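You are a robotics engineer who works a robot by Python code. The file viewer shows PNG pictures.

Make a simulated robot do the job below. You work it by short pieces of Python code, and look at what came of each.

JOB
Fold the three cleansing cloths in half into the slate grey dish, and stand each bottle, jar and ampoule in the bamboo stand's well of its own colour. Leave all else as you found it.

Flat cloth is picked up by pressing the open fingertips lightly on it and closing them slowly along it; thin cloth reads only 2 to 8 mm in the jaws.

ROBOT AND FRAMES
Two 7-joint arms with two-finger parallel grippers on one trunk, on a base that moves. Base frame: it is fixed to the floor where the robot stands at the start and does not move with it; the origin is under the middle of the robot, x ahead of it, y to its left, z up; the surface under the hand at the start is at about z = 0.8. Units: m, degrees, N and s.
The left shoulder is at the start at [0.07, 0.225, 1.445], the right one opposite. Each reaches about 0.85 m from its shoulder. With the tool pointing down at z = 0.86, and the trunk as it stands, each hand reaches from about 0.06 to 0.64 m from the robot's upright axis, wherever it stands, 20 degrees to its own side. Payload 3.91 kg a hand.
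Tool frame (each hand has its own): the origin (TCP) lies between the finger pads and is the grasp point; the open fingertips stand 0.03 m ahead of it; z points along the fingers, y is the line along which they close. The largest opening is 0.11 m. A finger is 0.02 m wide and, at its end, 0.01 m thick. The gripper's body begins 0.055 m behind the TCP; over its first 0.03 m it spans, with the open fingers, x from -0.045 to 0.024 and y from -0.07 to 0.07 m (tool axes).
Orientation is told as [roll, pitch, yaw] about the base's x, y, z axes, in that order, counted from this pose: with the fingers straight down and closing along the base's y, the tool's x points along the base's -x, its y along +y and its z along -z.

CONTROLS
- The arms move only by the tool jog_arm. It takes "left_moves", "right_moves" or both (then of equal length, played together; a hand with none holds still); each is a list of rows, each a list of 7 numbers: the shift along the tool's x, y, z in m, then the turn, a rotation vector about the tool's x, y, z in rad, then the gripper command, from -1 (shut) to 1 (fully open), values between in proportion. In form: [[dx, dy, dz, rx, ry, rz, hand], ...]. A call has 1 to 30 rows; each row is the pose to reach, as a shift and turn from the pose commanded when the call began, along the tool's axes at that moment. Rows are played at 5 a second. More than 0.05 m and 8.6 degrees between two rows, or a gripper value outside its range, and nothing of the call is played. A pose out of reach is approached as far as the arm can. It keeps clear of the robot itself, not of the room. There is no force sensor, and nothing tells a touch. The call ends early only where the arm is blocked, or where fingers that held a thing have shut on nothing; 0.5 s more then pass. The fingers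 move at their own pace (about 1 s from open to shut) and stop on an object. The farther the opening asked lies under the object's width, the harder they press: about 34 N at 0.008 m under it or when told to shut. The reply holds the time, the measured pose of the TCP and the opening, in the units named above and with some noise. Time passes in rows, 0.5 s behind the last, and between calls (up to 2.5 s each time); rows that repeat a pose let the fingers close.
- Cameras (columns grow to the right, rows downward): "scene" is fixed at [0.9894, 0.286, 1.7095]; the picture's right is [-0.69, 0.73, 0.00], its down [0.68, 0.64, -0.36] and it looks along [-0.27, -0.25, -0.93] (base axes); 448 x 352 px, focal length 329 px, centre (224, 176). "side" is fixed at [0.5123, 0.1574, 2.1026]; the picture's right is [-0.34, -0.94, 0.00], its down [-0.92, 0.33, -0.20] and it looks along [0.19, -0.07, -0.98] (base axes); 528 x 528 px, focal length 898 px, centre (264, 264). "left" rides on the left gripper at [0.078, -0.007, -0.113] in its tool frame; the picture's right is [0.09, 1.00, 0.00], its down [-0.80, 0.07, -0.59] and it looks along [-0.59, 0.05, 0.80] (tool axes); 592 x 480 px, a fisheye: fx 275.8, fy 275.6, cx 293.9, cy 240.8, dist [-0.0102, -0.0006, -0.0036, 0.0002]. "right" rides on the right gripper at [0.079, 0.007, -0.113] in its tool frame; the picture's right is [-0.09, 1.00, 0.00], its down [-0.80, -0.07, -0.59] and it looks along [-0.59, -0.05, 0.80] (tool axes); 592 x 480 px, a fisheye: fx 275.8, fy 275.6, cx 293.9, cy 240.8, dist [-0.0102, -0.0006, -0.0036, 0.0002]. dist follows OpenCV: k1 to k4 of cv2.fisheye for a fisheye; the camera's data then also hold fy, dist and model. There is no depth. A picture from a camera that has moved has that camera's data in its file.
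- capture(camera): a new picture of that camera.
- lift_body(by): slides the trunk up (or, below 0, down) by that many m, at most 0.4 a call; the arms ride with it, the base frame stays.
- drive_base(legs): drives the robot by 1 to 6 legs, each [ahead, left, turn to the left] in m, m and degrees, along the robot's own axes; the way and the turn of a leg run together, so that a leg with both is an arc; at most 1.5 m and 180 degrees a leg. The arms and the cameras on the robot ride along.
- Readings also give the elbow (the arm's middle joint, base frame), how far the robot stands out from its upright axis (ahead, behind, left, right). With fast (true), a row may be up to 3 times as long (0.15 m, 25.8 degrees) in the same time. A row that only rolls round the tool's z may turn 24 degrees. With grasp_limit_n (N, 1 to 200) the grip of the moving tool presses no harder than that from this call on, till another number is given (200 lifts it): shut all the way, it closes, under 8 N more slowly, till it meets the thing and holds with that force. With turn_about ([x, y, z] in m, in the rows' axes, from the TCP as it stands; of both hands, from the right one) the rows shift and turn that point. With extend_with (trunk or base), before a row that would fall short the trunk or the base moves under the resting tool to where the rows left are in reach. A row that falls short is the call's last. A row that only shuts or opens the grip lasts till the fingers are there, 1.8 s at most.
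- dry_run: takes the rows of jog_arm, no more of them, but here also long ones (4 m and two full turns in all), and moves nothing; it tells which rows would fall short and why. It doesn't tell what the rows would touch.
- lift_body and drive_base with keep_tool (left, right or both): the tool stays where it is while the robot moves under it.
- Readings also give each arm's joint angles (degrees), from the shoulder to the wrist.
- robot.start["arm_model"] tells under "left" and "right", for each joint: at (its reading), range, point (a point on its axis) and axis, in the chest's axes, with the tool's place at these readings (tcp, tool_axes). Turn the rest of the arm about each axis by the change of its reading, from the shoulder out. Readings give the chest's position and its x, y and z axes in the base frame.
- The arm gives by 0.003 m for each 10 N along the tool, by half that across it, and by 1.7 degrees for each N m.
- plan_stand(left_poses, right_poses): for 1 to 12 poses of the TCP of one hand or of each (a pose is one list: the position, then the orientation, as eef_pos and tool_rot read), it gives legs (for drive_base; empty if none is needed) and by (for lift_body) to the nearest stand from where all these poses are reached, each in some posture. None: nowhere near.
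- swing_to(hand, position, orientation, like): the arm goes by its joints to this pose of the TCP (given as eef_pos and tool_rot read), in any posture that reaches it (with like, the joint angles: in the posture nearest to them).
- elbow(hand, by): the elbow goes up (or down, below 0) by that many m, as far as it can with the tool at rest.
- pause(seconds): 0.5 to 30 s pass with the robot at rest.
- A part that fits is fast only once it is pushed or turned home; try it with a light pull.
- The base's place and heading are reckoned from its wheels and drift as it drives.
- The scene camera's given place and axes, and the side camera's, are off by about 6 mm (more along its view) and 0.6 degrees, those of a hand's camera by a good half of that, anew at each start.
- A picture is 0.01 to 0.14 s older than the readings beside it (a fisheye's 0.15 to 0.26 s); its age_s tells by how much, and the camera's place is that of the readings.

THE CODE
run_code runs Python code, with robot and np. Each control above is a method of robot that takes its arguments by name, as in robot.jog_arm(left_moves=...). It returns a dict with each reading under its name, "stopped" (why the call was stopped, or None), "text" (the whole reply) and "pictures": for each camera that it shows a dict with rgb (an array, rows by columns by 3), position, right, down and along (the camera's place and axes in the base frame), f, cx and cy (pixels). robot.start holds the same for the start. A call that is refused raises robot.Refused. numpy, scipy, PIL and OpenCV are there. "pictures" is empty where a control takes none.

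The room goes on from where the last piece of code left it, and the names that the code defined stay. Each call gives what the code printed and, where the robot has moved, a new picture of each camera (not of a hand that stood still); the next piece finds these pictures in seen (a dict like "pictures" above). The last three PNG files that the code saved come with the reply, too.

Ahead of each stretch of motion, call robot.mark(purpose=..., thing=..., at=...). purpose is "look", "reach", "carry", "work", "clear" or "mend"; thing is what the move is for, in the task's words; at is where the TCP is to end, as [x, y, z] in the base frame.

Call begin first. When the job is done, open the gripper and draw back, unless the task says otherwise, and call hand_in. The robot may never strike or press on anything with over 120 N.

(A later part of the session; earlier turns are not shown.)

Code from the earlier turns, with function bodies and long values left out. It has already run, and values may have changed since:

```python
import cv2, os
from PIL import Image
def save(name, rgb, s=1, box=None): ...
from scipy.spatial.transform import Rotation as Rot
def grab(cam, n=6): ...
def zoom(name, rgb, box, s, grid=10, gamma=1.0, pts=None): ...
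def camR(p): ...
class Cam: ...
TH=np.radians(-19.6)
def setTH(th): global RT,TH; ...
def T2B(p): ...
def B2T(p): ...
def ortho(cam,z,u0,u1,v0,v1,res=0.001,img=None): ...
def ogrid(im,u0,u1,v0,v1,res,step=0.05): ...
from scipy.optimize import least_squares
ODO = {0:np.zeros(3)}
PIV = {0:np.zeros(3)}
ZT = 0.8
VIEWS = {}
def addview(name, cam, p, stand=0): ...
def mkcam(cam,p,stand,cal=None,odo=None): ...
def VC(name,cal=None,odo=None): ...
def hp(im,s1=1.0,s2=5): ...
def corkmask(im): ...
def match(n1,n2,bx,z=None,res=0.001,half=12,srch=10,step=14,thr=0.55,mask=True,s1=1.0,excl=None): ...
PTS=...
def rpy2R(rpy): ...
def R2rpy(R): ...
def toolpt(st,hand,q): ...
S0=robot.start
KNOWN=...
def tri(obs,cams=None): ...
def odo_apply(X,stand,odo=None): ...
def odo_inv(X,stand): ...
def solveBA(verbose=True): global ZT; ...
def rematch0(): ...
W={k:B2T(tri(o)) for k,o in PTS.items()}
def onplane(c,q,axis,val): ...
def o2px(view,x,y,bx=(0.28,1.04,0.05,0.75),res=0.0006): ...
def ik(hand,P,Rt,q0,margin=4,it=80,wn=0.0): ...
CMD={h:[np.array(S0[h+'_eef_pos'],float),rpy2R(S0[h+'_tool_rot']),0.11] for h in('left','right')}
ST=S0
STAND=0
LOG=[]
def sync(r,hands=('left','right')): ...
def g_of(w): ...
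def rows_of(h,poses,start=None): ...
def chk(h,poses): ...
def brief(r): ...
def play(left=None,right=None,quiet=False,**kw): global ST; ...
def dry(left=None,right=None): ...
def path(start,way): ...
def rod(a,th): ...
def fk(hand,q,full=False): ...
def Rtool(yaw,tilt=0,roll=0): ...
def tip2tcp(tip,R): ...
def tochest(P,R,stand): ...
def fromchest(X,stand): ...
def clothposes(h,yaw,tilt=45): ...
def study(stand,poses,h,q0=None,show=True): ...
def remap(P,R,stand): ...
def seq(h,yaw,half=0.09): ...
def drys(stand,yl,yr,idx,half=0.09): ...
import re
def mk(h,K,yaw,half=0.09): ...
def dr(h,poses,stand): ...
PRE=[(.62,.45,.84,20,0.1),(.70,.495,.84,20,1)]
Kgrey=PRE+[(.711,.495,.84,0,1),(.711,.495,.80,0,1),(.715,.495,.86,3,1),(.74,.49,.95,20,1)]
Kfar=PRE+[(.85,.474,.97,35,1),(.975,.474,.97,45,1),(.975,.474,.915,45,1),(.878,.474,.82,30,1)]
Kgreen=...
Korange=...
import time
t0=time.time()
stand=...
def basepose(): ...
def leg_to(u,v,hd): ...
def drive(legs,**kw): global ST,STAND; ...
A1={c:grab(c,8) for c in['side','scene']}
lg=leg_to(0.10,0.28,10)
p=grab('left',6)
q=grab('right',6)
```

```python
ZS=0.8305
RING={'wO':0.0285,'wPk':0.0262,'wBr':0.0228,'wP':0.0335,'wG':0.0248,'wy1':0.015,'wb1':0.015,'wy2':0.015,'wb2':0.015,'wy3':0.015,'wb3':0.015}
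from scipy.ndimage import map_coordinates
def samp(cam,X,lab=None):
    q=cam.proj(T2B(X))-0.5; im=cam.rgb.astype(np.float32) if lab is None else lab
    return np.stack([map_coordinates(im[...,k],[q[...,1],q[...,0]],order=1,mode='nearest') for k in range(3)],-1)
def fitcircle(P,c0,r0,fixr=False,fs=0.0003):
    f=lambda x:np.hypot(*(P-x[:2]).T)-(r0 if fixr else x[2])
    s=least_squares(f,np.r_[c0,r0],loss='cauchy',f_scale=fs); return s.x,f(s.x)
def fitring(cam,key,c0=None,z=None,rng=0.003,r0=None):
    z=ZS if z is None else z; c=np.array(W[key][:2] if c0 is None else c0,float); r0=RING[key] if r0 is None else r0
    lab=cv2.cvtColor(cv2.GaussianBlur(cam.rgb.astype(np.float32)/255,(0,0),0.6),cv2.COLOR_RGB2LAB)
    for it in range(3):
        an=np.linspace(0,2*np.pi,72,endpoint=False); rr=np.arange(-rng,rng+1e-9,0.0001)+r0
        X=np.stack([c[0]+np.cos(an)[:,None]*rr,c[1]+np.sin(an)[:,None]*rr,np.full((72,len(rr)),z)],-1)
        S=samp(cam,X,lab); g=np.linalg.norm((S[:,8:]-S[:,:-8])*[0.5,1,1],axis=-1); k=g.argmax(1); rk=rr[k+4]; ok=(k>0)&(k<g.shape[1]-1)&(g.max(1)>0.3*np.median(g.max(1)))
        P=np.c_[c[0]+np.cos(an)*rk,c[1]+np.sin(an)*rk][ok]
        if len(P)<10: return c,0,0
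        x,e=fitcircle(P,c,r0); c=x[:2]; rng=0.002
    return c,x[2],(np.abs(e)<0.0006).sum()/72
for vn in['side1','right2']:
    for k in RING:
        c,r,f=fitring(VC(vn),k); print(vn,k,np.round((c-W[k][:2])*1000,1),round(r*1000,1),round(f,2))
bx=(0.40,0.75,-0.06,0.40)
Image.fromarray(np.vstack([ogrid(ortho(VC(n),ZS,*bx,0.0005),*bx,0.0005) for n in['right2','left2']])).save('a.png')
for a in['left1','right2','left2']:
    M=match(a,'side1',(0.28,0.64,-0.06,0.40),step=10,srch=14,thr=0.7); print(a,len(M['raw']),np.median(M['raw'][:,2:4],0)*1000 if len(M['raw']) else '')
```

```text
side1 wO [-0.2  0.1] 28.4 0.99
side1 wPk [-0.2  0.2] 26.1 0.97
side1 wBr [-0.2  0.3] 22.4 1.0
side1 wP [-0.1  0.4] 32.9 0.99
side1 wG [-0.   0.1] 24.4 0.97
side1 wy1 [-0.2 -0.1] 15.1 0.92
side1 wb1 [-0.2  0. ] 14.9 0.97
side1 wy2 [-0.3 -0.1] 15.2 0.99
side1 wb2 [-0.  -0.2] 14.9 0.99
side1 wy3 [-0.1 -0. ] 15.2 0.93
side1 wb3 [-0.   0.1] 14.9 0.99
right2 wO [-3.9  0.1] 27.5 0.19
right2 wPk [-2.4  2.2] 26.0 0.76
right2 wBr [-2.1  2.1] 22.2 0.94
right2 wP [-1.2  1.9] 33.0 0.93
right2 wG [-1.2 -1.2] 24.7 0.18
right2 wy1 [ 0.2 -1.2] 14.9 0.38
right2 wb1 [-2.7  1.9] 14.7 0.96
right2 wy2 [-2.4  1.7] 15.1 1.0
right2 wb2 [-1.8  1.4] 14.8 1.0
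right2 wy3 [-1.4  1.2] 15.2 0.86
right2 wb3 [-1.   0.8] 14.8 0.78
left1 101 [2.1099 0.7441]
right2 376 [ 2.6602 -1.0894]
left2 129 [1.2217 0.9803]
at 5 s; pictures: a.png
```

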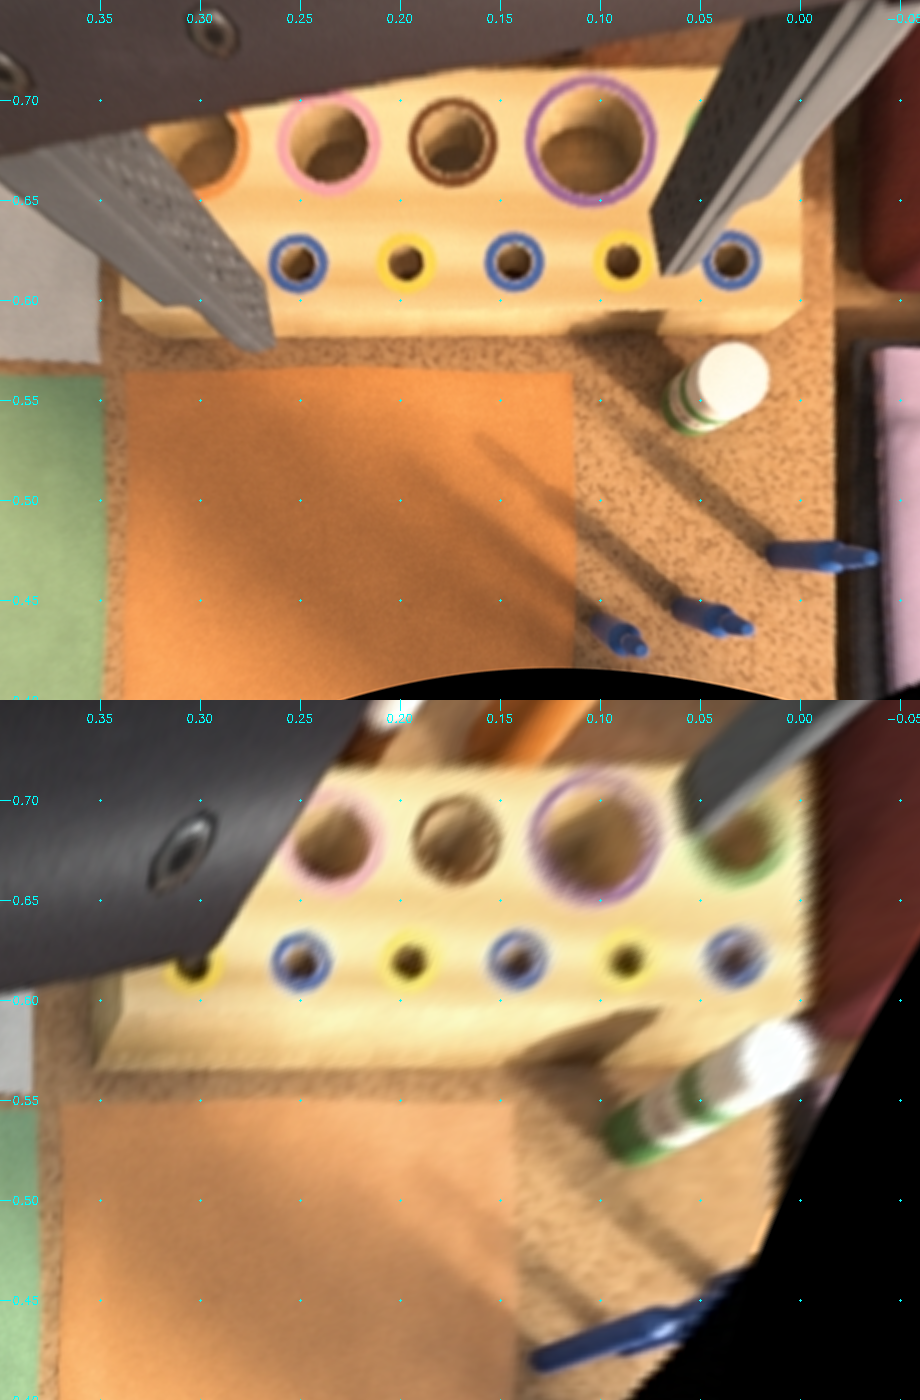

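```python
def addrings(vn,keys=None,minf=0.7,show=False,rng=0.003):
    cam=VC(vn)
    for k in (RING if keys is None else keys):
        q=cam.proj(T2B(W[k]))
        if not(5<q[0]<cam.rgb.shape[1]-5 and 5<q[1]<cam.rgb.shape[0]-5): continue
        c,r,f=fitring(cam,k,rng=rng)
        ok=f>=minf and abs(r-RING[k])<0.0008
        if ok: PTS[k][vn]=tuple(cam.proj(T2B([c[0],c[1],ZS])))
        if show: print(vn,k,np.round((c-W[k][:2])*1000,1),round(r*1000,1),round(f,2),ok)
RING.update(wO=0.0284,wPk=0.0261,wBr=0.0223,wP=0.033,wG=0.0244)
addrings('side0'); addrings('right2')
def robustM(M,tol=0.0015):
    raw=M['raw']
    if len(raw)<8: return dict(M,q1=M['q1'][:0],q2=M['q2'][:0],raw=raw[:0])
    Am=np.c_[np.ones(len(raw)),raw[:,:2]-raw[:,:2].mean(0)]; k=np.linalg.norm(raw[:,2:4]-np.median(raw[:,2:4],0),axis=1)<0.004
    for i in range(4):
        if k.sum()<6: break
        co=np.linalg.lstsq(Am[k],raw[k,2:4],rcond=None)[0]; k=np.linalg.norm(Am@co-raw[:,2:4],axis=1)<tol
    return dict(M,q1=M['q1'][k],q2=M['q2'][k],raw=raw[k])
def notcork(u,v):
    for (a,b,c,d) in[(0.31,0.59,0.095,0.64),(0.585,0.735,-0.015,0.35),(0.575,1.05,0.355,0.7),(0.83,1.05,0.31,0.7)]:
        if a<u<b and c<v<d: return True
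    return not(0.332<u<0.985 and -0.028<v<0.62)
MATCH=[robustM(M) for M in rematch0()]
for a in['left1','right2']:
    M=robustM(match(a,'side1',(0.28,0.64,-0.06,0.40),step=10,srch=8,thr=0.75,excl=notcork)); MATCH.append(M); print(a,len(M['raw']))
solveBA()
W={k:B2T(tri(o)) for k,o in PTS.items()}
for k in RING: print(k,W[k],len(PTS[k]))
ch=B2T(odo_apply(np.array(ST['chest position']),STAND)); print('chest',ch,'base',basepose())
lg=leg_to(0.215,0.29,10.3); lg[2]=0.0; print(lg)
r=drive([lg])
```

```text
left1 29
right2 100
cost 47.525697037197965 n 1592 ZT 0.8002545745608858 +- 0.001615632763303375
side [ 1.6773  2.3826 -0.5626] [ 0.0585 -0.0038  0.191 ] sd [2.8624 2.6823 3.4854] [0.1202 0.13   0.1203]
scene [ 1.4084 -0.8336 -8.5513] [0.344  0.1162 0.0272] sd [2.3693 2.3975 3.1671] [0.1326 0.1219 0.1159]
left [ 1.8602 -1.5711  0.7584] [-0.0318  0.1199  0.1212] sd [1.1489 1.501  1.3004] [0.084  0.109  0.1183]
right [0.8572 0.6654 0.1723] [ 0.0434  0.2879 -0.2185] sd [1.3253 1.4594 1.2239] [0.1192 0.1207 0.1218]
odo 1 [3.3737 0.5264] -0.2945851023974331 [1.2709 1.2861]
wO [0.6808 0.3019 0.8293] 2
wPk [0.6808 0.2339 0.8301] 3
wBr [0.6809 0.172  0.8301] 3
wP [0.6808 0.1031 0.8306] 3
wG [0.681  0.0322 0.8302] 2
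wy1 [0.6206 0.3035 0.8295] 2
wb1 [0.6208 0.2495 0.83  ] 3
wy2 [0.6208 0.1955 0.8301] 3
wb2 [0.6207 0.1415 0.8305] 3
wy3 [0.6208 0.0873 0.8304] 3
wb3 [0.6209 0.0336 0.8306] 4
chest [0.1045 0.2821 1.4451] base (np.float64(0.09515972751171703), np.float64(0.28106779196933984), np.float64(10.335414897602572))
[0.11950223955948563, -0.012676373709526565, 0.0]
t 6.9 stopped None base [0.3009, 0.2045, -8.5] chest [0.3037, 0.2033, 1.4451]
  left uvz [0.4923 0.5313 0.9998] err mm [0. 0. 0.] rot [-0.2, 0.0, -8.5] w 0.0451 q [-27.7, 2.4, -5.9, 124.2, -3.9, -96.2, 10.2] elb [0.1251 0.5123 1.171 ]
  right uvz [0.6779 0.1747 0.9645] err mm [0. 0. 0.] rot [-0.1, 0.2, -8.6] w 0.1099 q [-4.2, -0.1, -3.7, 99.1, -5.2, -95.0, 9.0] elb [0.325  0.0817 1.145 ]
base uv (np.float64(0.22237807520311098), np.float64(0.2912197381212662), np.float64(9.935414897602572))
at 7 s; pictures: scene, right, left, side
```

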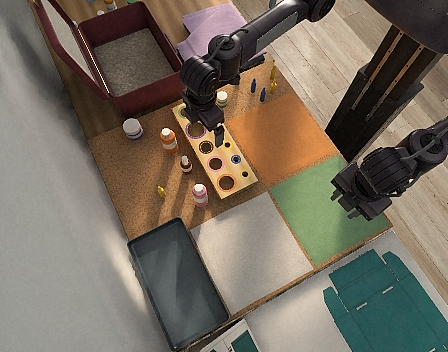

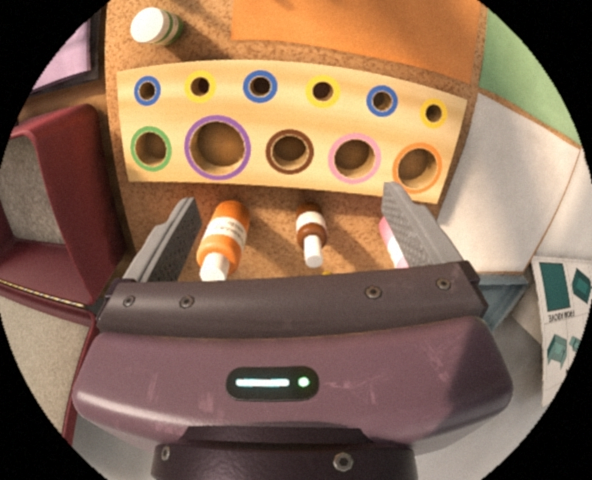

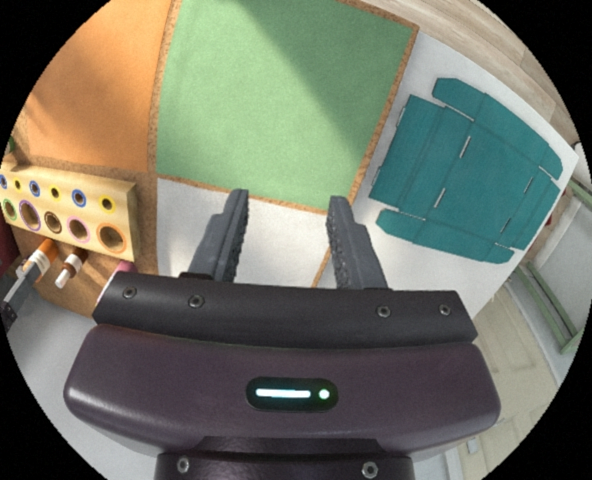

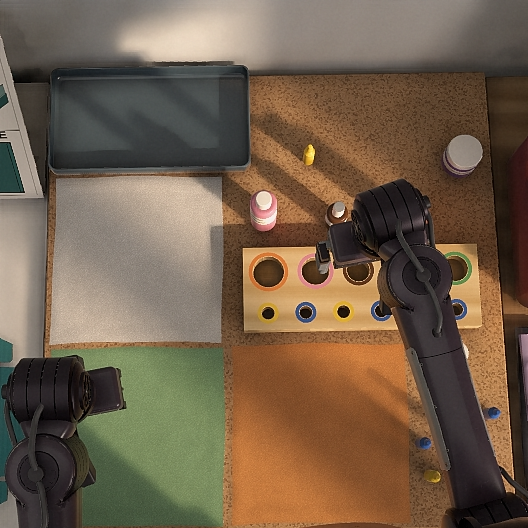

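```python
addview('left3','left',grab('left',6),STAND); addview('right3','right',grab('right',6),STAND)
addrings('right3',show=True,rng=0.004); addrings('left3',keys=['wO','wPk','wb1','wy1'],show=True,rng=0.004)
for a in['left3','right3']:
    M=robustM(match(a,'side1',(0.28,1.0,-0.06,0.40),step=10,srch=8,thr=0.7,excl=notcork)); print(a,len(M['raw']))
    if len(M['raw'])>10: MATCH.append(M)
solveBA()
W={k:B2T(tri(o)) for k,o in PTS.items()}
def edgeprof(cam,z,axis,val,along,rng=0.008):
    lab=cv2.cvtColor(cv2.GaussianBlur(cam.rgb.astype(np.float32)/255,(0,0),0.6),cv2.COLOR_RGB2LAB); out=[]
    d=np.arange(-rng,rng,0.0002)
    for a in along:
        X=np.zeros((len(d),21,3)); X[...,2]=z; X[...,axis]=val+d[:,None]; X[...,1-axis]=a+np.linspace(-.008,.008,21)[None]
        S=samp(cam,X,lab).mean(1); g=np.linalg.norm((S[10:]-S[:-10])*[0.3,1,1],axis=1); out.append(val+d[g.argmax()+5])
    return np.array(out)
c=VC('side1')
vs=np.linspace(.385,.605,9); vo=np.linspace(.12,.34,9)
print('v',vs); print('grey far',edgeprof(c,ZT+.001,0,.835,vs,.005)); print('grey near',edgeprof(c,ZT+.001,0,.587,vs,.006))
print('green far',edgeprof(c,ZT+.001,0,.577,vs,.006)); print('green near',edgeprof(VC('left2'),ZT+.001,0,.329,vs,.006))
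print('v',vo);print('orange far',edgeprof(c,ZT+.001,0,.578,vo,.006)); print('orange near',edgeprof(VC('left0'),ZT+.001,0,.329,vo,.006))
for n,u,a,b in[('grey',.711,.619,.369),('green',.453,.618,.368),('orange',.453,.356,.106)]:
    us=u+np.array([-.1,-.05,0,.05,.1]); print(n,edgeprof(c,ZT+.001,1,a,us,.006),edgeprof(c,ZT+.001,1,b,us,.006))
zoom('a.png',VIEWS['right3']['p']['rgb'],(100,0,470,300),3.5,grid=20)
zoom('b.png',VIEWS['left1']['p']['rgb'],(180,170,400,300),6,grid=10,gamma=0.7)
```

```text
right3 wO [-2.   0.9] 28.4 0.86 True
right3 wPk [-1.7  0.9] 26.0 1.0 True
right3 wBr [-1.8  0.9] 22.2 1.0 True
right3 wP [-1.6  0.5] 32.9 1.0 True
right3 wG [-1.5  0.3] 24.4 0.97 True
right3 wy1 [-1.7  0.9] 15.1 1.0 True
right3 wb1 [-1.7  0.9] 14.7 1.0 True
right3 wy2 [-1.7  0.9] 15.1 1.0 True
right3 wb2 [-1.5  0.7] 14.9 1.0 True
right3 wy3 [-1.6  0.7] 15.2 0.99 True
right3 wb3 [-1.6  0.3] 14.9 1.0 True
left3 wO [0.7 0.3] 29.1 0.62 False
left3 wPk [ 0.6 -0. ] 26.4 0.57 False
left3 wb1 [ 0.6 -0.3] 15.0 0.75 True
left3 wy1 [0.6 0.1] 15.5 0.67 False
left3 20
right3 87
cost 70.77557150214108 n 1845 ZT 0.8005354361544893 +- 0.00158982390237093
side [-0.2041  2.1789  1.5114] [0.0344 0.0915 0.1916] sd [2.5792 2.4908 3.2791] [0.1079 0.1148 0.1181]
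scene [ 2.4736 -1.7429 -7.0909] [0.3227 0.0721 0.0319] sd [2.2946 2.3366 2.9672] [0.1281 0.1177 0.1144]
left [ 1.6317 -1.3306  0.624 ] [-0.0228  0.1622  0.2091] sd [1.1341 1.4802 1.2642] [0.0659 0.098  0.1071]
right [0.4727 0.9005 0.5392] [ 0.0144  0.3839 -0.1668] sd [1.2716 1.4193 1.1792] [0.083  0.1027 0.1103]
odo 1 [2.5666 0.5933] -0.2817082982925262 [1.1734 1.2257]
odo 2 [ 3.2179 -1.1573] -0.2777918242904532 [1.1144 1.0399]
v [0.385  0.4125 0.44   0.4675 0.495  0.5225 0.55   0.5775 0.605 ]
grey far [0.833  0.8334 0.8342 0.8362 0.8366 0.8368 0.8358 0.835  0.8352]
grey near [0.5824 0.5844 0.585  0.5852 0.5854 0.586  0.5866 0.586  0.5846]
green far [0.5752 0.5756 0.577  0.5782 0.5794 0.5788 0.5778 0.5772 0.5772]
green near [0.3254 0.327  0.328  0.328  0.3278 0.3284 0.329  0.3286 0.3272]
v [0.12   0.1475 0.175  0.2025 0.23   0.2575 0.285  0.3125 0.34  ]
orange far [0.5756 0.5752 0.5766 0.5784 0.5796 0.5788 0.5778 0.577  0.5772]
orange near [0.3262 0.3278 0.3286 0.3292 0.3292 0.3292 0.3298 0.3296 0.328 ]
grey [0.6206 0.6198 0.6192 0.6176 0.6178] [0.3718 0.3698 0.367  0.3676 0.3686]
green [0.6202 0.6194 0.619  0.617  0.6178] [0.3712 0.37   0.3674 0.3676 0.3686]
orange [0.3586 0.358  0.3566 0.3554 0.3556] [0.1096 0.1084 0.1058 0.1062 0.1068]
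at 7 s; pictures: a.png, b.png
```

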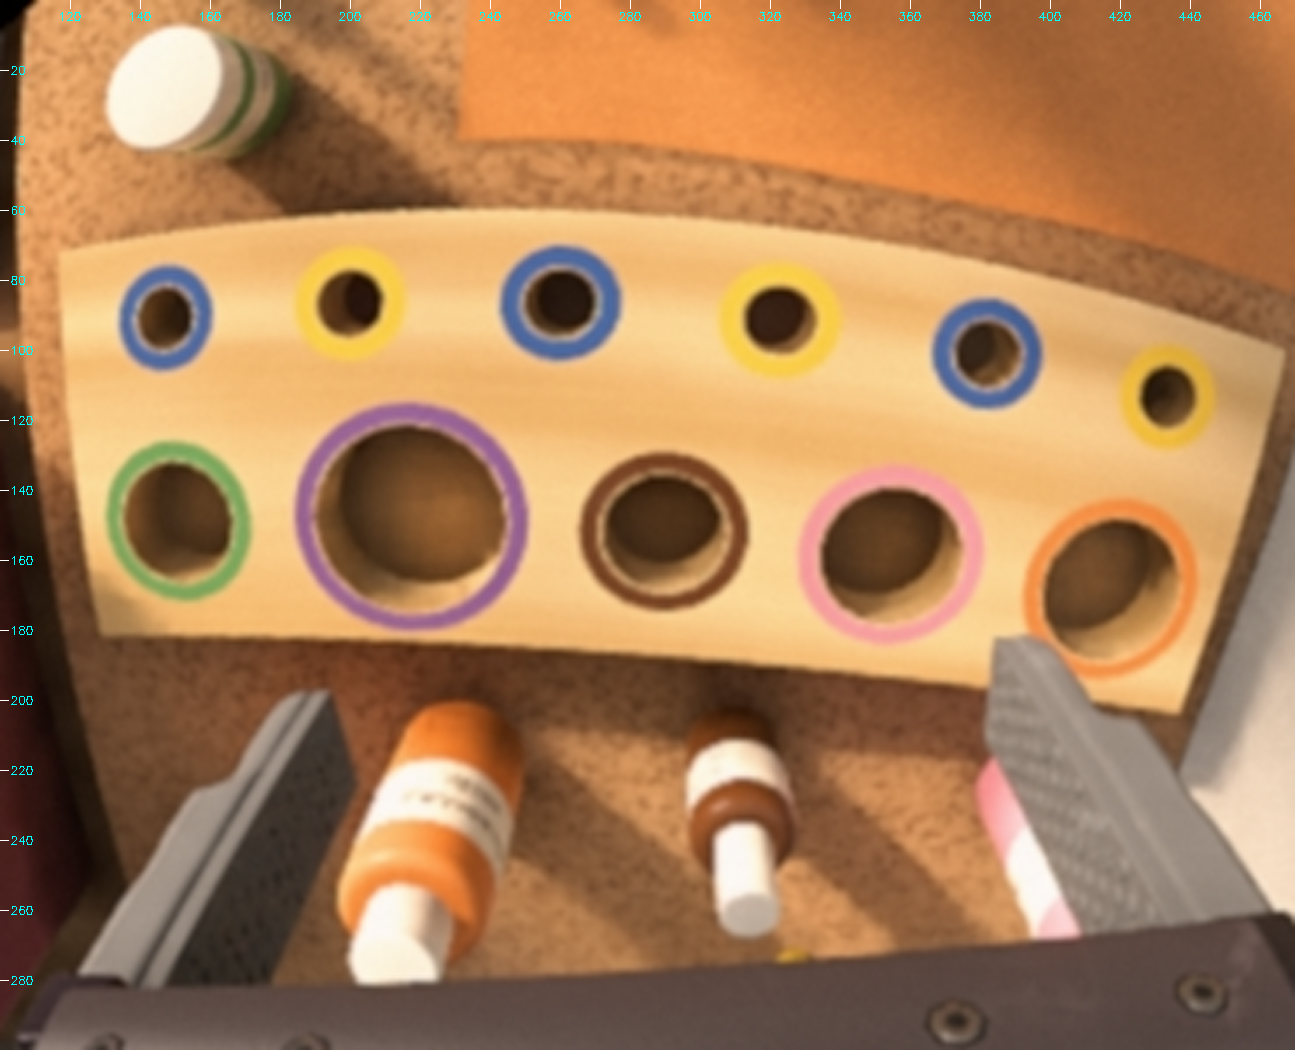

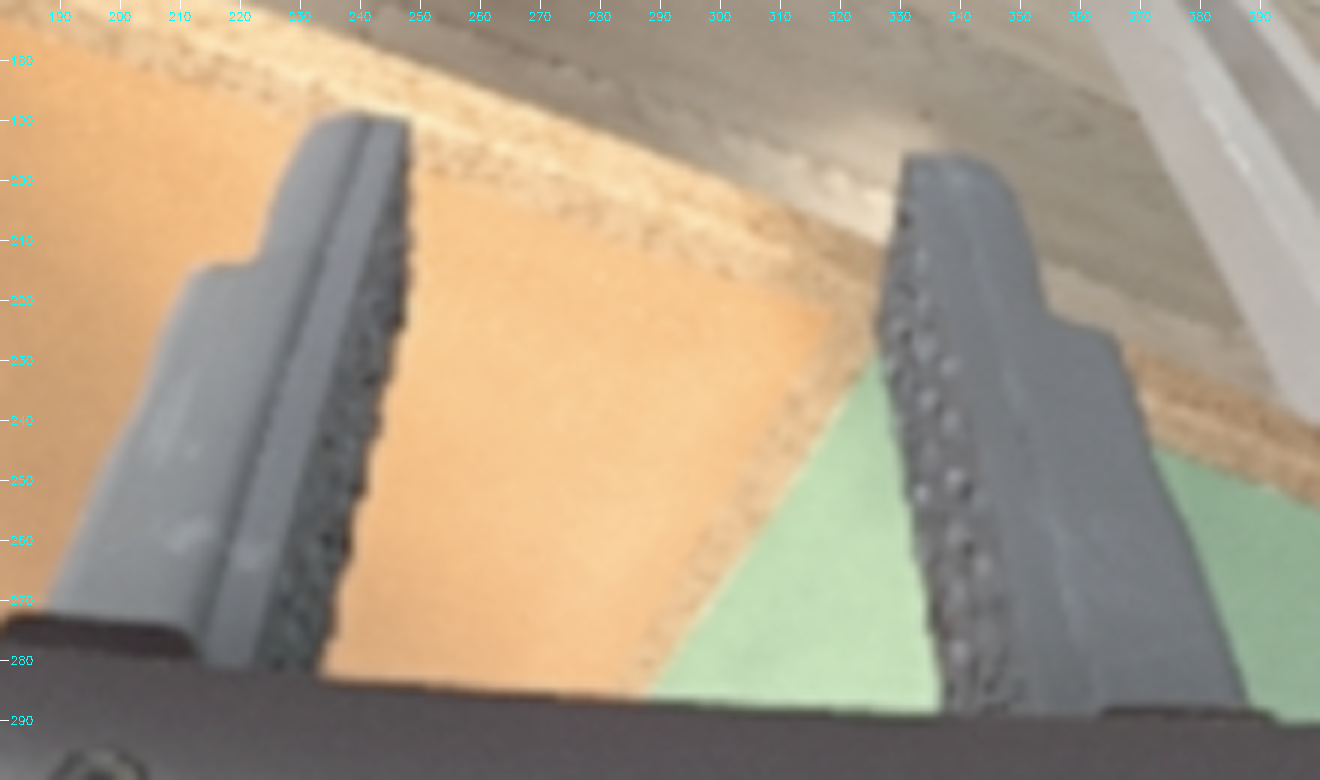

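```python
def U2C(p):  # true table coordinates -> the robot's reckoned base frame
    return odo_inv(T2B(p),STAND)
def R2C(R): return Rot.from_euler('z',-ODO[STAND][2]).as_matrix()@R
def tcp(p,R,w): return (U2C(p),R2C(R),w)
def tip(p,R,w): R=R2C(R); return (U2C(p)-0.03*R[:,2],R,w)
def fingerpts(st,h,w):
    return np.array([toolpt(st,h,[x,s*w/2,0.03]) for s in(-1,1) for x in(0.01,-0.01)])
ims=[]
for vn,st,h,w in[('left0',S0,'left',0.11),('right0',S0,'right',0.11),('left1',LOG[0],'left',0.045)]:
    q=VC(vn).proj(fingerpts(st,h,w)); print(vn,q.round(1).tolist())
    ims.append(zoom(None,VIEWS[vn]['p']['rgb'],(160,170,430,240),5,grid=10,gamma=0.7,pts=q))
Image.fromarray(np.vstack(ims)).save('a.png')
GL,GR=(0.7105,0.584),(0.7088,0.402)
WP=0.045
def two(way):
    return path(CMD['left'],[(n,*l) for n,l,r in way]),path(CMD['right'],[(n,*r) for n,l,r in way])
way=[(7,tip([0.60,0.57,0.955],Rtool(-12,18),WP),tip([0.665,0.30,0.955],Rtool(35,16),0.07)),
     (12,tip([GL[0],GL[1],0.94],Rtool(-90,6),WP),tip([GR[0],GR[1],0.94],Rtool(90,6),WP))]
L,Rr=two(way); print(chk('left',L),chk('right',Rr)); dry(L,Rr)
```

```text
left0 [[198.4, 186.4], [201.3, 215.6], [384.7, 200.1], [376.8, 227.7]]
right0 [[198.1, 197.5], [206.1, 225.2], [383.5, 183.0], [381.0, 212.3]]
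left1 [[253.1, 189.0], [252.9, 218.8], [331.9, 194.7], [326.8, 223.9]]
(19, np.float64(0.0204), np.float64(6.56)) (19, np.float64(0.0248), np.float64(4.65))
every row is in reach
at 7 s; pictures: scene, side, a.png
```

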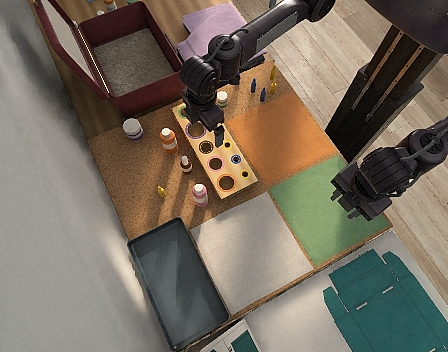

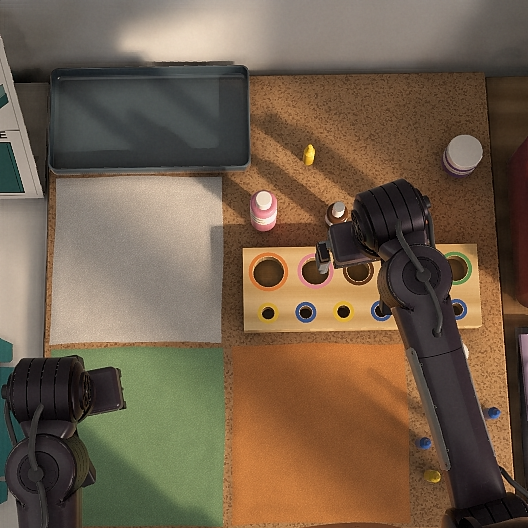

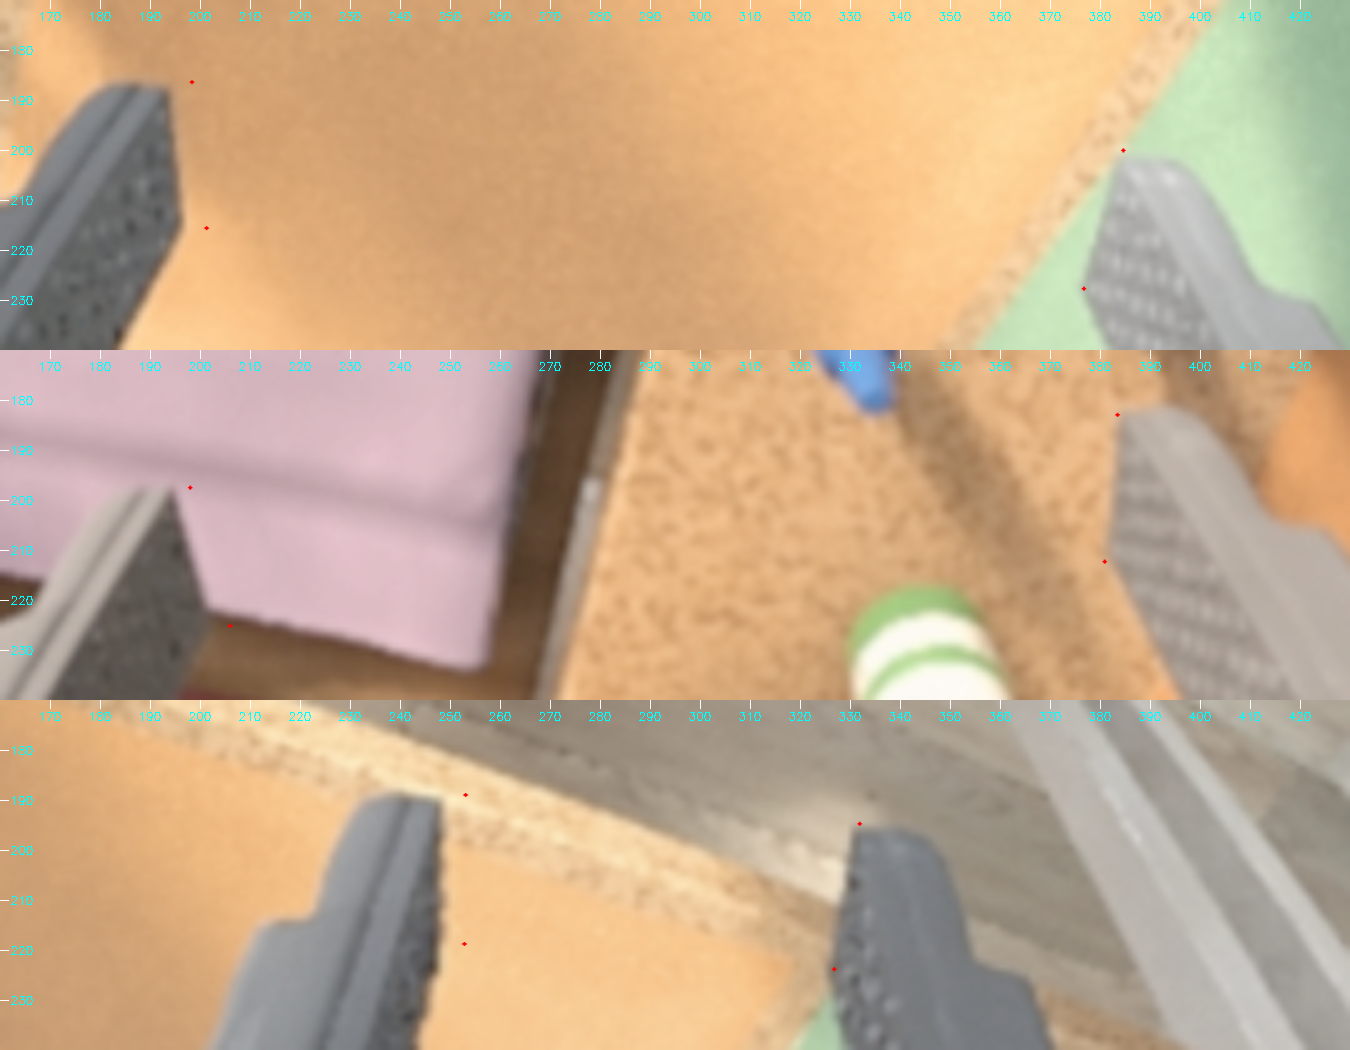

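```python
FT={'left0':(S0,'left',0.11,[(193.8,187.8),(196.5,215.5),(383.2,201.4),(376.6,227.5)]),
    'right0':(S0,'right',0.11,[(194.3,197.4),(201.6,223.5),(384.0,182.6),(381.6,210.5)]),
    'left1':(LOG[0],'left',0.045,[(248.3,189.9),(248.2,218),(330.6,196),(326.2,223.3)])}
for vn,(st,h,w,qs) in FT.items():
    Xs=[toolpt(st,h,[x,s*(w/2+0.0012),0.03]) for s in(-1,1) for x in(0.0096,-0.0096)]
    for X,q in zip(Xs,qs): KNOWN.append((vn,q,X,0,1.0))
def lift(by,**kw):
    global ST
    z0=ST['chest position'][2]; r=robot.lift_body(by=by,**kw); ST=r; LOG.append(r); sync(r); brief(r); return r
robot.mark(purpose='reach',thing='grey cleansing cloth',at=U2C([GL[0],GL[1],0.83]).tolist())
r=play(L,Rr)
if not r['stopped']:
    addview('left4','left',grab('left',4),STAND); addview('right4','right',grab('right',4),STAND)
    r=lift(-0.075)
```

```text
t 11.9 stopped None base [0.3007, 0.2045, -8.5] chest [0.3051, 0.2041, 1.4451]
  left uvz [0.7077 0.5834 0.9706] err mm [ 0.1 -0.7  0.8] rot [6.1, -0.1, -108.2] w 0.0451 q [15.4, 2.5, 4.0, 78.2, -50.4, -86.2, -53.8] elb [0.3409 0.5548 1.162 ]
  right uvz [0.7046 0.4011 0.971 ] err mm [-1.3 -0.5  1.2] rot [-6.1, 0.0, 71.5] w 0.0451 q [20.7, -5.8, -31.0, 71.3, -31.8, -86.8, -16.8] elb [0.4395 0.1427 1.173 ]
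t 13.4 stopped None base [0.3008, 0.2045, -8.5] chest [0.3048, 0.2043, 1.3703]
  left uvz [0.7073 0.5838 0.8966] err mm [0. 0. 0.] rot [6.1, -0.1, -108.3] w 0.0451 q [15.3, 2.3, 4.2, 78.4, -50.1, -86.4, -54.2] elb [0.3412 0.5539 1.087 ]
  right uvz [0.7044 0.4019 0.8967] err mm [0. 0. 0.] rot [-6.1, 0.0, 71.5] w 0.0451 q [20.9, -5.9, -31.0, 71.2, -32.3, -86.8, -16.3] elb [0.4404 0.143  1.099 ]
at 13 s; pictures: scene, right, left, side
```

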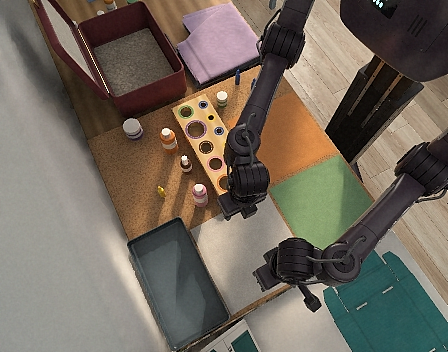

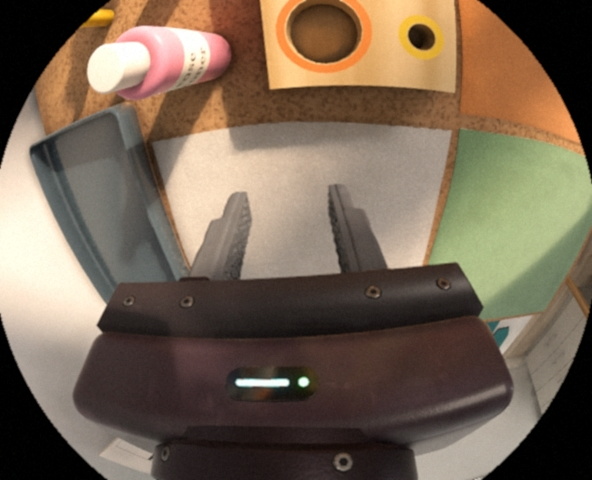

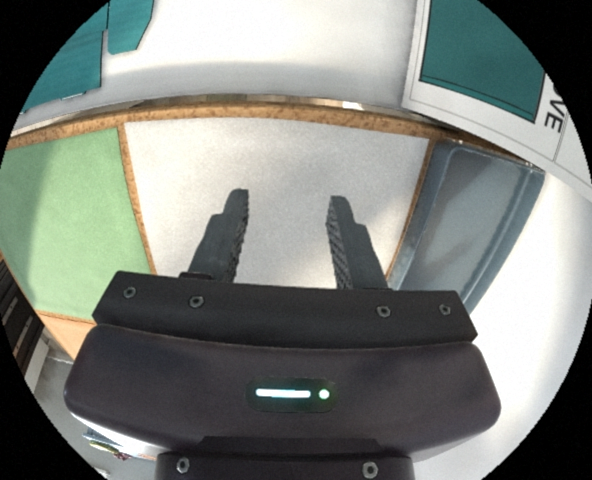

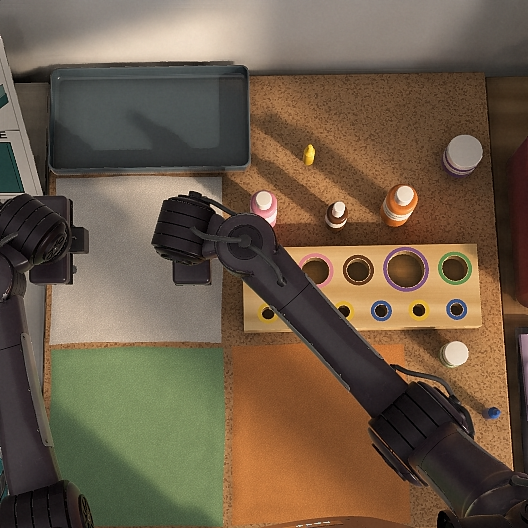

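```python
addview('left5','left',grab('left',6),STAND); addview('right5','right',grab('right',6),STAND)
addrings('right4',show=True,rng=0.004); addrings('right5',keys=['wO','wy1'],show=True,rng=0.004)
for a in['right4','right5']:
    M=robustM(match(a,'side1',(0.55,1.0,0.15,0.42),step=6,half=9,srch=8,thr=0.65,excl=notcork)); print(a,len(M['raw']),np.median(M['raw'][:,2:4],0)*1000)
    if len(M['raw'])>10: MATCH.append(M)
for a in['left4','left5']:
    M=robustM(match(a,'side1',(0.40,0.90,0.58,0.66),step=3,half=4,srch=5,thr=0.7,mask=False,s1=0.8,excl=lambda u,v:not(0.622<v<0.627))); print(a,len(M['raw']))
bx=(0.55,0.90,0.25,0.68)
Image.fromarray(np.vstack([np.hstack([ogrid(ortho(VC(n),ZT,*bx,0.0006),*bx,0.0006) for n in row]) for row in[['left4','right4'],['left5','right5']]])).save('a.png')
p=grab('scene',4); zoom('b.png',p['rgb'],(190,140,340,320),7,gamma=0.6)
```

```text
right4 wO [ 4.3 -0.3] 28.5 1.0 True
right4 wy1 [ 4.1 -0. ] 15.1 1.0 True
right5 wO [3.7 0.4] 28.5 0.75 True
right5 wy1 [3.6 0.5] 15.1 1.0 True
right4 381 [-4.2625  0.3418]
right5 160 [-3.4438 -0.2858]
left4 186
left5 142
at 13 s; pictures: a.png, b.png
```

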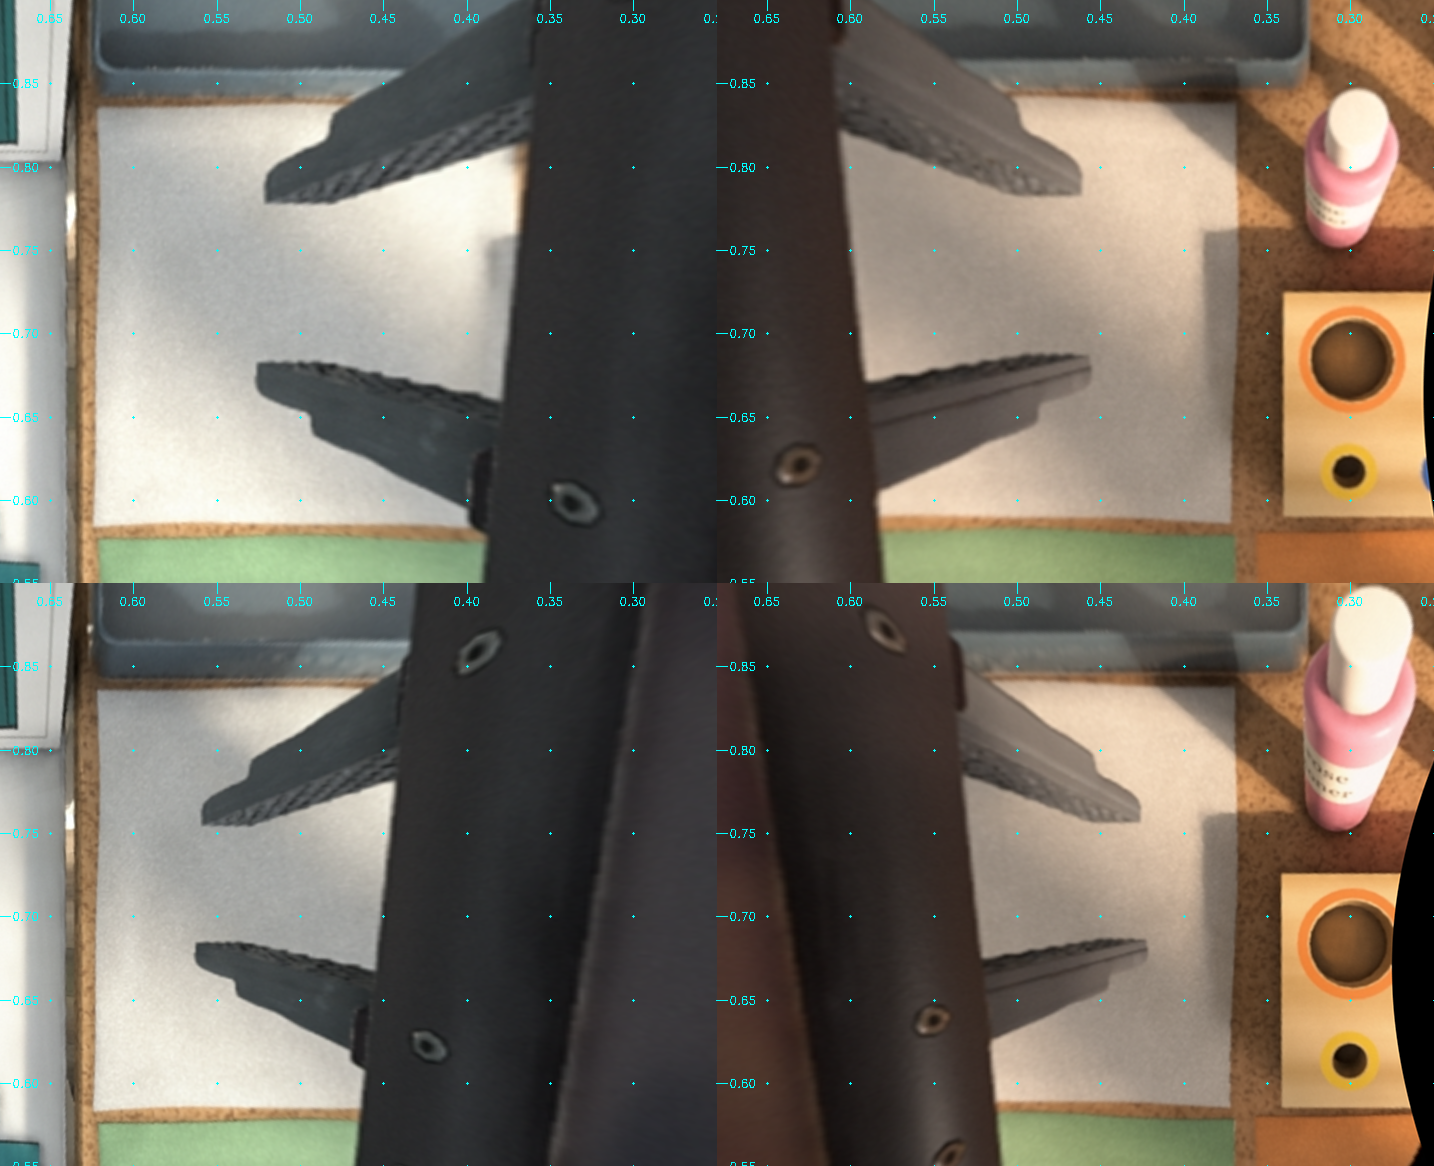

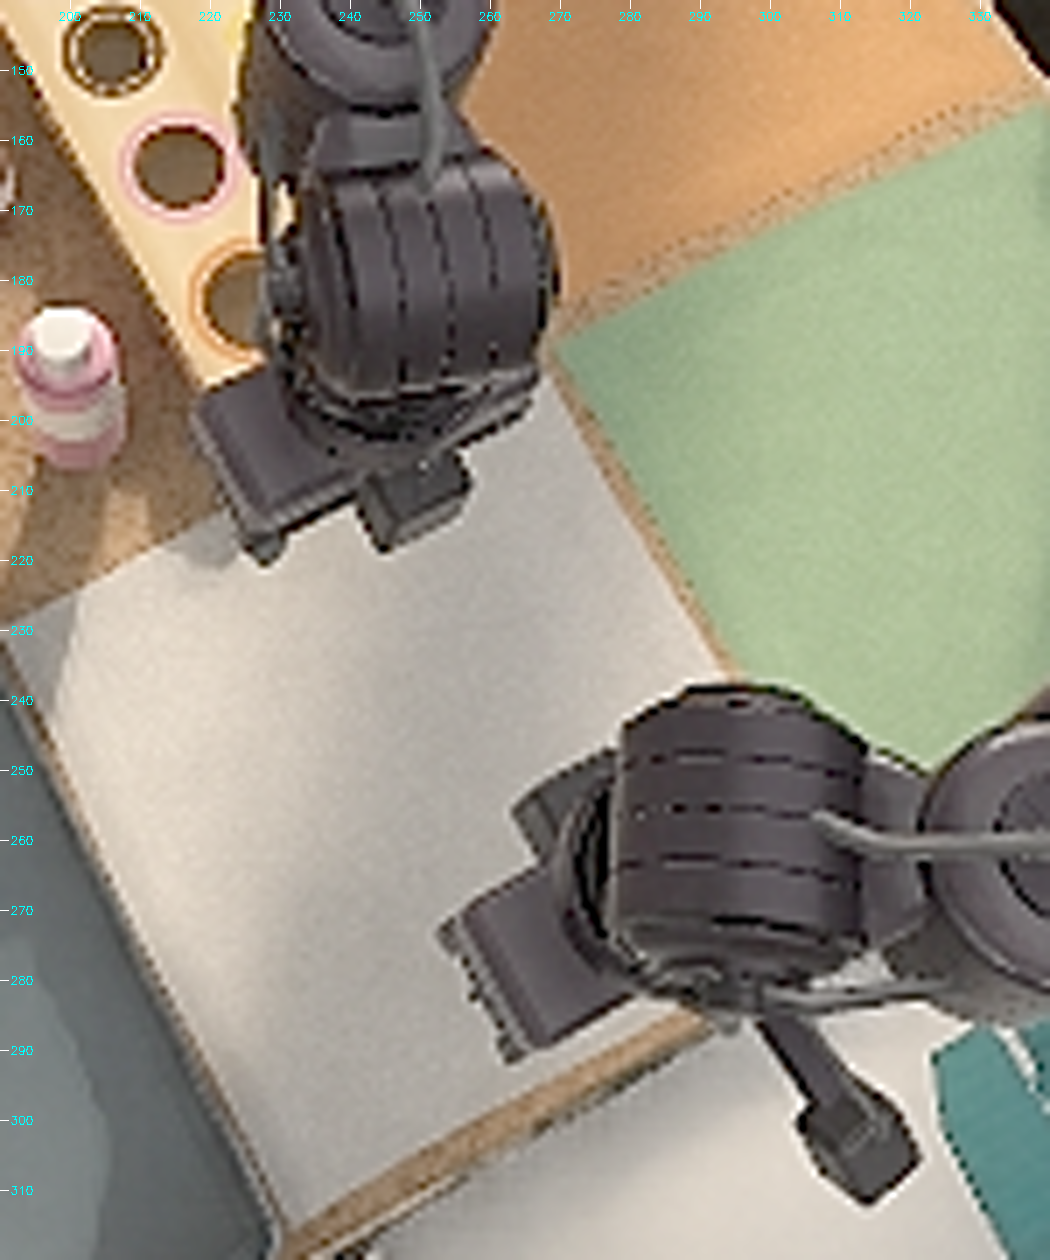

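```python
def corner(vn,uc,vc,su,sv,rng=0.006):
    c=VC(vn); u=edgeprof(c,ZT+.001,0,uc,[vc+sv*0.014],rng)[0]; v=edgeprof(c,ZT+.001,1,vc,[uc+su*0.014],rng)[0]; return u,v
for key,(uc,vc,su,sv),vs_ in[('kNL',(0.5845,0.621,1,-1),['side1','left4','left5']),('kFL',(0.8345,0.619,-1,-1),['side1','left4','left5']),('kNR',(0.5845,0.371,1,1),['side1','right4','right5']),('kFR',(0.8345,0.369,-1,1),['side1','right4','right5'])]:
    PTS[key]={}
    for vn in vs_:
        u,v=corner(vn,uc,vc,su,sv,0.0058); print(key,vn,round(u,4),round(v,4)); PTS[key][vn]=tuple(VC(vn).proj(T2B([u,v,ZT+.001])))
solveBA()
W={k:B2T(tri(o)) for k,o in PTS.items()}
for k in ['kNL','kFL','kNR','kFR','wO','wb3']: print(k,W[k])
for n in VIEWS:
    if 'd' in VIEWS[n]: print(n,VIEWS[n]['d'][:3]*1000,np.degrees(VIEWS[n]['d'][3:]))
for vn,v in[('left5',0.584),('right5',0.402),('side1',0.584),('side1',0.402)]:
    a=edgeprof(VC(vn),ZT+.001,0,.8345,[v],.005)[0]; b=edgeprof(VC(vn),ZT+.001,0,.586,[v],.005)[0]; print(vn,v,a,b,(a+b)/2)
```

```text
kNL side1 0.5845 0.6208
kNL left4 0.5851 0.624
kNL left5 0.5845 0.624
kFL side1 0.8353 0.6182
kFL left4 0.8353 0.6216
kFL left5 0.8351 0.6216
kNR side1 0.5825 0.3718
kNR right4 0.5797 0.371
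kNR right5 0.5797 0.3716
kFR side1 0.8331 0.3688
kFR right4 0.8377 0.368
kFR right5 0.8371 0.3688
cost 102.34578625293399 n 3007 ZT 0.7992596172827579 +- 0.0006095722643264329
side [-1.2902  2.4686 -1.8063] [0.0753 0.0091 0.0744] sd [2.2516 2.1918 1.4902] [0.0949 0.0992 0.0786]
scene [  2.8739   0.1822 -10.9297] [ 0.252   0.0766 -0.1002] sd [2.1229 2.2141 1.5663] [0.1237 0.1134 0.0791]
left [ 3.1049 -1.616   0.9458] [-0.0908  0.2612  0.0852] sd [0.4291 0.4141 0.6437] [0.0603 0.0793 0.0683]
right [1.6413 1.9193 1.656 ] [ 0.0014  0.4677 -0.2208] sd [0.4442 0.4543 0.5822] [0.0687 0.0754 0.0754]
odo 1 [1.7348 1.153 ] -0.24321049124580177 [0.9831 1.0349]
odo 2 [ 2.287  -0.1583] -0.2112777933017543 [0.65   0.6977]
kNL [0.5845 0.6245 0.8006]
kFL [0.8364 0.6229 0.7996]
kNR [0.5812 0.3727 0.8099]
kFR [0.8344 0.3717 0.8015]
wO [0.6811 0.3048 0.8294]
wb3 [0.6215 0.0358 0.8297]
left0 [-0.1484 -0.0377 -0.1295] [-0.0055  0.0634 -0.0244]
right0 [-0.6927 -0.0747  0.2705] [-0.0251  0.0529  0.0556]
left1 [ 0.1578 -0.0157  0.0188] [-0.0329 -0.0621  0.0688]
left2 [-0.  0.  0.] [0. 0. 0.]
right2 [ 0.0043  0.0029 -0.0411] [-0.0047  0.0101 -0.0019]
left3 [-0.0344  0.2422  0.0422] [ 0.0671 -0.0194 -0.0335]
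right3 [ 0.616  -0.552  -0.4002] [-0.0046 -0.048  -0.0168]
left4 [-0.0766  0.0492  0.091 ] [ 0.0036  0.008  -0.002 ]
right4 [-0.386   0.4166 -0.0544] [0.0215 0.0226 0.0151]
left5 [ 0.0547 -0.0309 -0.0879] [-0.0012 -0.0046  0.0003]
right5 [-0.1682 -0.1254  0.1954] [ 0.0098  0.023  -0.0042]
left5 0.584 0.8361 0.5853999999999999 0.71075
right5 0.402 0.8349 0.584 0.7094499999999999
side1 0.584 0.8359 0.586 0.71095
side1 0.402 0.8345 0.584 0.7092499999999999
at 13 s; pictures: none, as the robot has not moved
```

```python
del PTS['kNR']; solveBA(); W={k:B2T(tri(o)) for k,o in PTS.items()}
mid={}
for vn,v in[('left5',0.588),('right5',0.405)]:
    a=edgeprof(VC(vn),ZT+.001,0,.835,[v],.005)[0]; b=edgeprof(VC(vn),ZT+.001,0,.586,[v],.005)[0]; mid[vn]=(a+b)/2
vl=edgeprof(VC('left5'),ZT+.001,1,.622,[.71],.005)[0]; vr=edgeprof(VC('right5'),ZT+.001,1,.370,[.71],.005)[0]; print(mid,vl,vr)
GL=(mid['left5'],vl-0.033); GR=(mid['right5'],vr+0.033)
def both(zl,zr,w,tilt=0,L_=None,R_=None):
    return tip([*L_,zl],Rtool(-90,tilt),w),tip([*R_,zr],Rtool(90,tilt),w)
way=[(4,*both(0.815,0.815,WP,0,GL,GR)),(2,*both(0.804,0.804,WP,0,GL,GR)),(3,*both(0.798,0.798,WP,0,GL,GR))]
L,Rr=two(way); print(chk('left',L),chk('right',Rr)); d=dry(L,Rr)
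if 'every row' in d['text']:
    robot.mark(purpose='reach',thing='grey cleansing cloth',at=L[-1][0].tolist())
    r=play(L,Rr)
```

```text
cost 96.46758522946679 n 3001 ZT 0.7992746344107553 +- 0.0006095972806720564
side [-1.4168  2.2598 -1.6898] [0.065  0.0151 0.0746] sd [2.252  2.1919 1.4906] [0.0949 0.0992 0.0786]
scene [  2.8736   0.1504 -10.8048] [ 0.2524  0.078  -0.1007] sd [2.1231 2.2154 1.5655] [0.1238 0.1134 0.0792]
left [ 3.1058 -1.6104  0.9421] [-0.0912  0.2619  0.0869] sd [0.4291 0.4141 0.6437] [0.0603 0.0793 0.0683]
right [1.6743 1.9072 1.6413] [ 0.0016  0.4694 -0.2228] sd [0.4441 0.4543 0.5821] [0.0687 0.0753 0.0754]
odo 1 [1.7455 1.1354] -0.2460905340957296 [0.9831 1.0349]
odo 2 [ 2.2264 -0.259 ] -0.20345099447292475 [0.6499 0.6979]
{'left5': np.float64(0.7105999999999999), 'right5': np.float64(0.7095)} 0.6234 0.3706
(9, np.float64(0.0175), np.float64(1.53)) (9, np.float64(0.0175), np.float64(1.53))
every row is in reach
t 15.3 stopped None base [0.3007, 0.2045, -8.5] chest [0.3023, 0.2043, 1.3707]
  left uvz [0.7106 0.5903 0.8312] err mm [-0.1 -0.1  3.2] rot [0.0, 0.1, -108.7] w 0.0451 q [22.4, 7.1, -5.2, 58.9, -42.5, -77.4, -56.2] elb [0.3708 0.5819 1.103 ]
  right uvz [0.7095 0.4035 0.8311] err mm [-0.1 -0.1  3.1] rot [-0.1, -0.2, 71.4] w 0.0451 q [27.2, -8.6, -30.2, 50.6, -29.3, -76.3, -20.6] elb [0.4659 0.1611 1.116 ]
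at 15 s; pictures: scene, right, left, side
```

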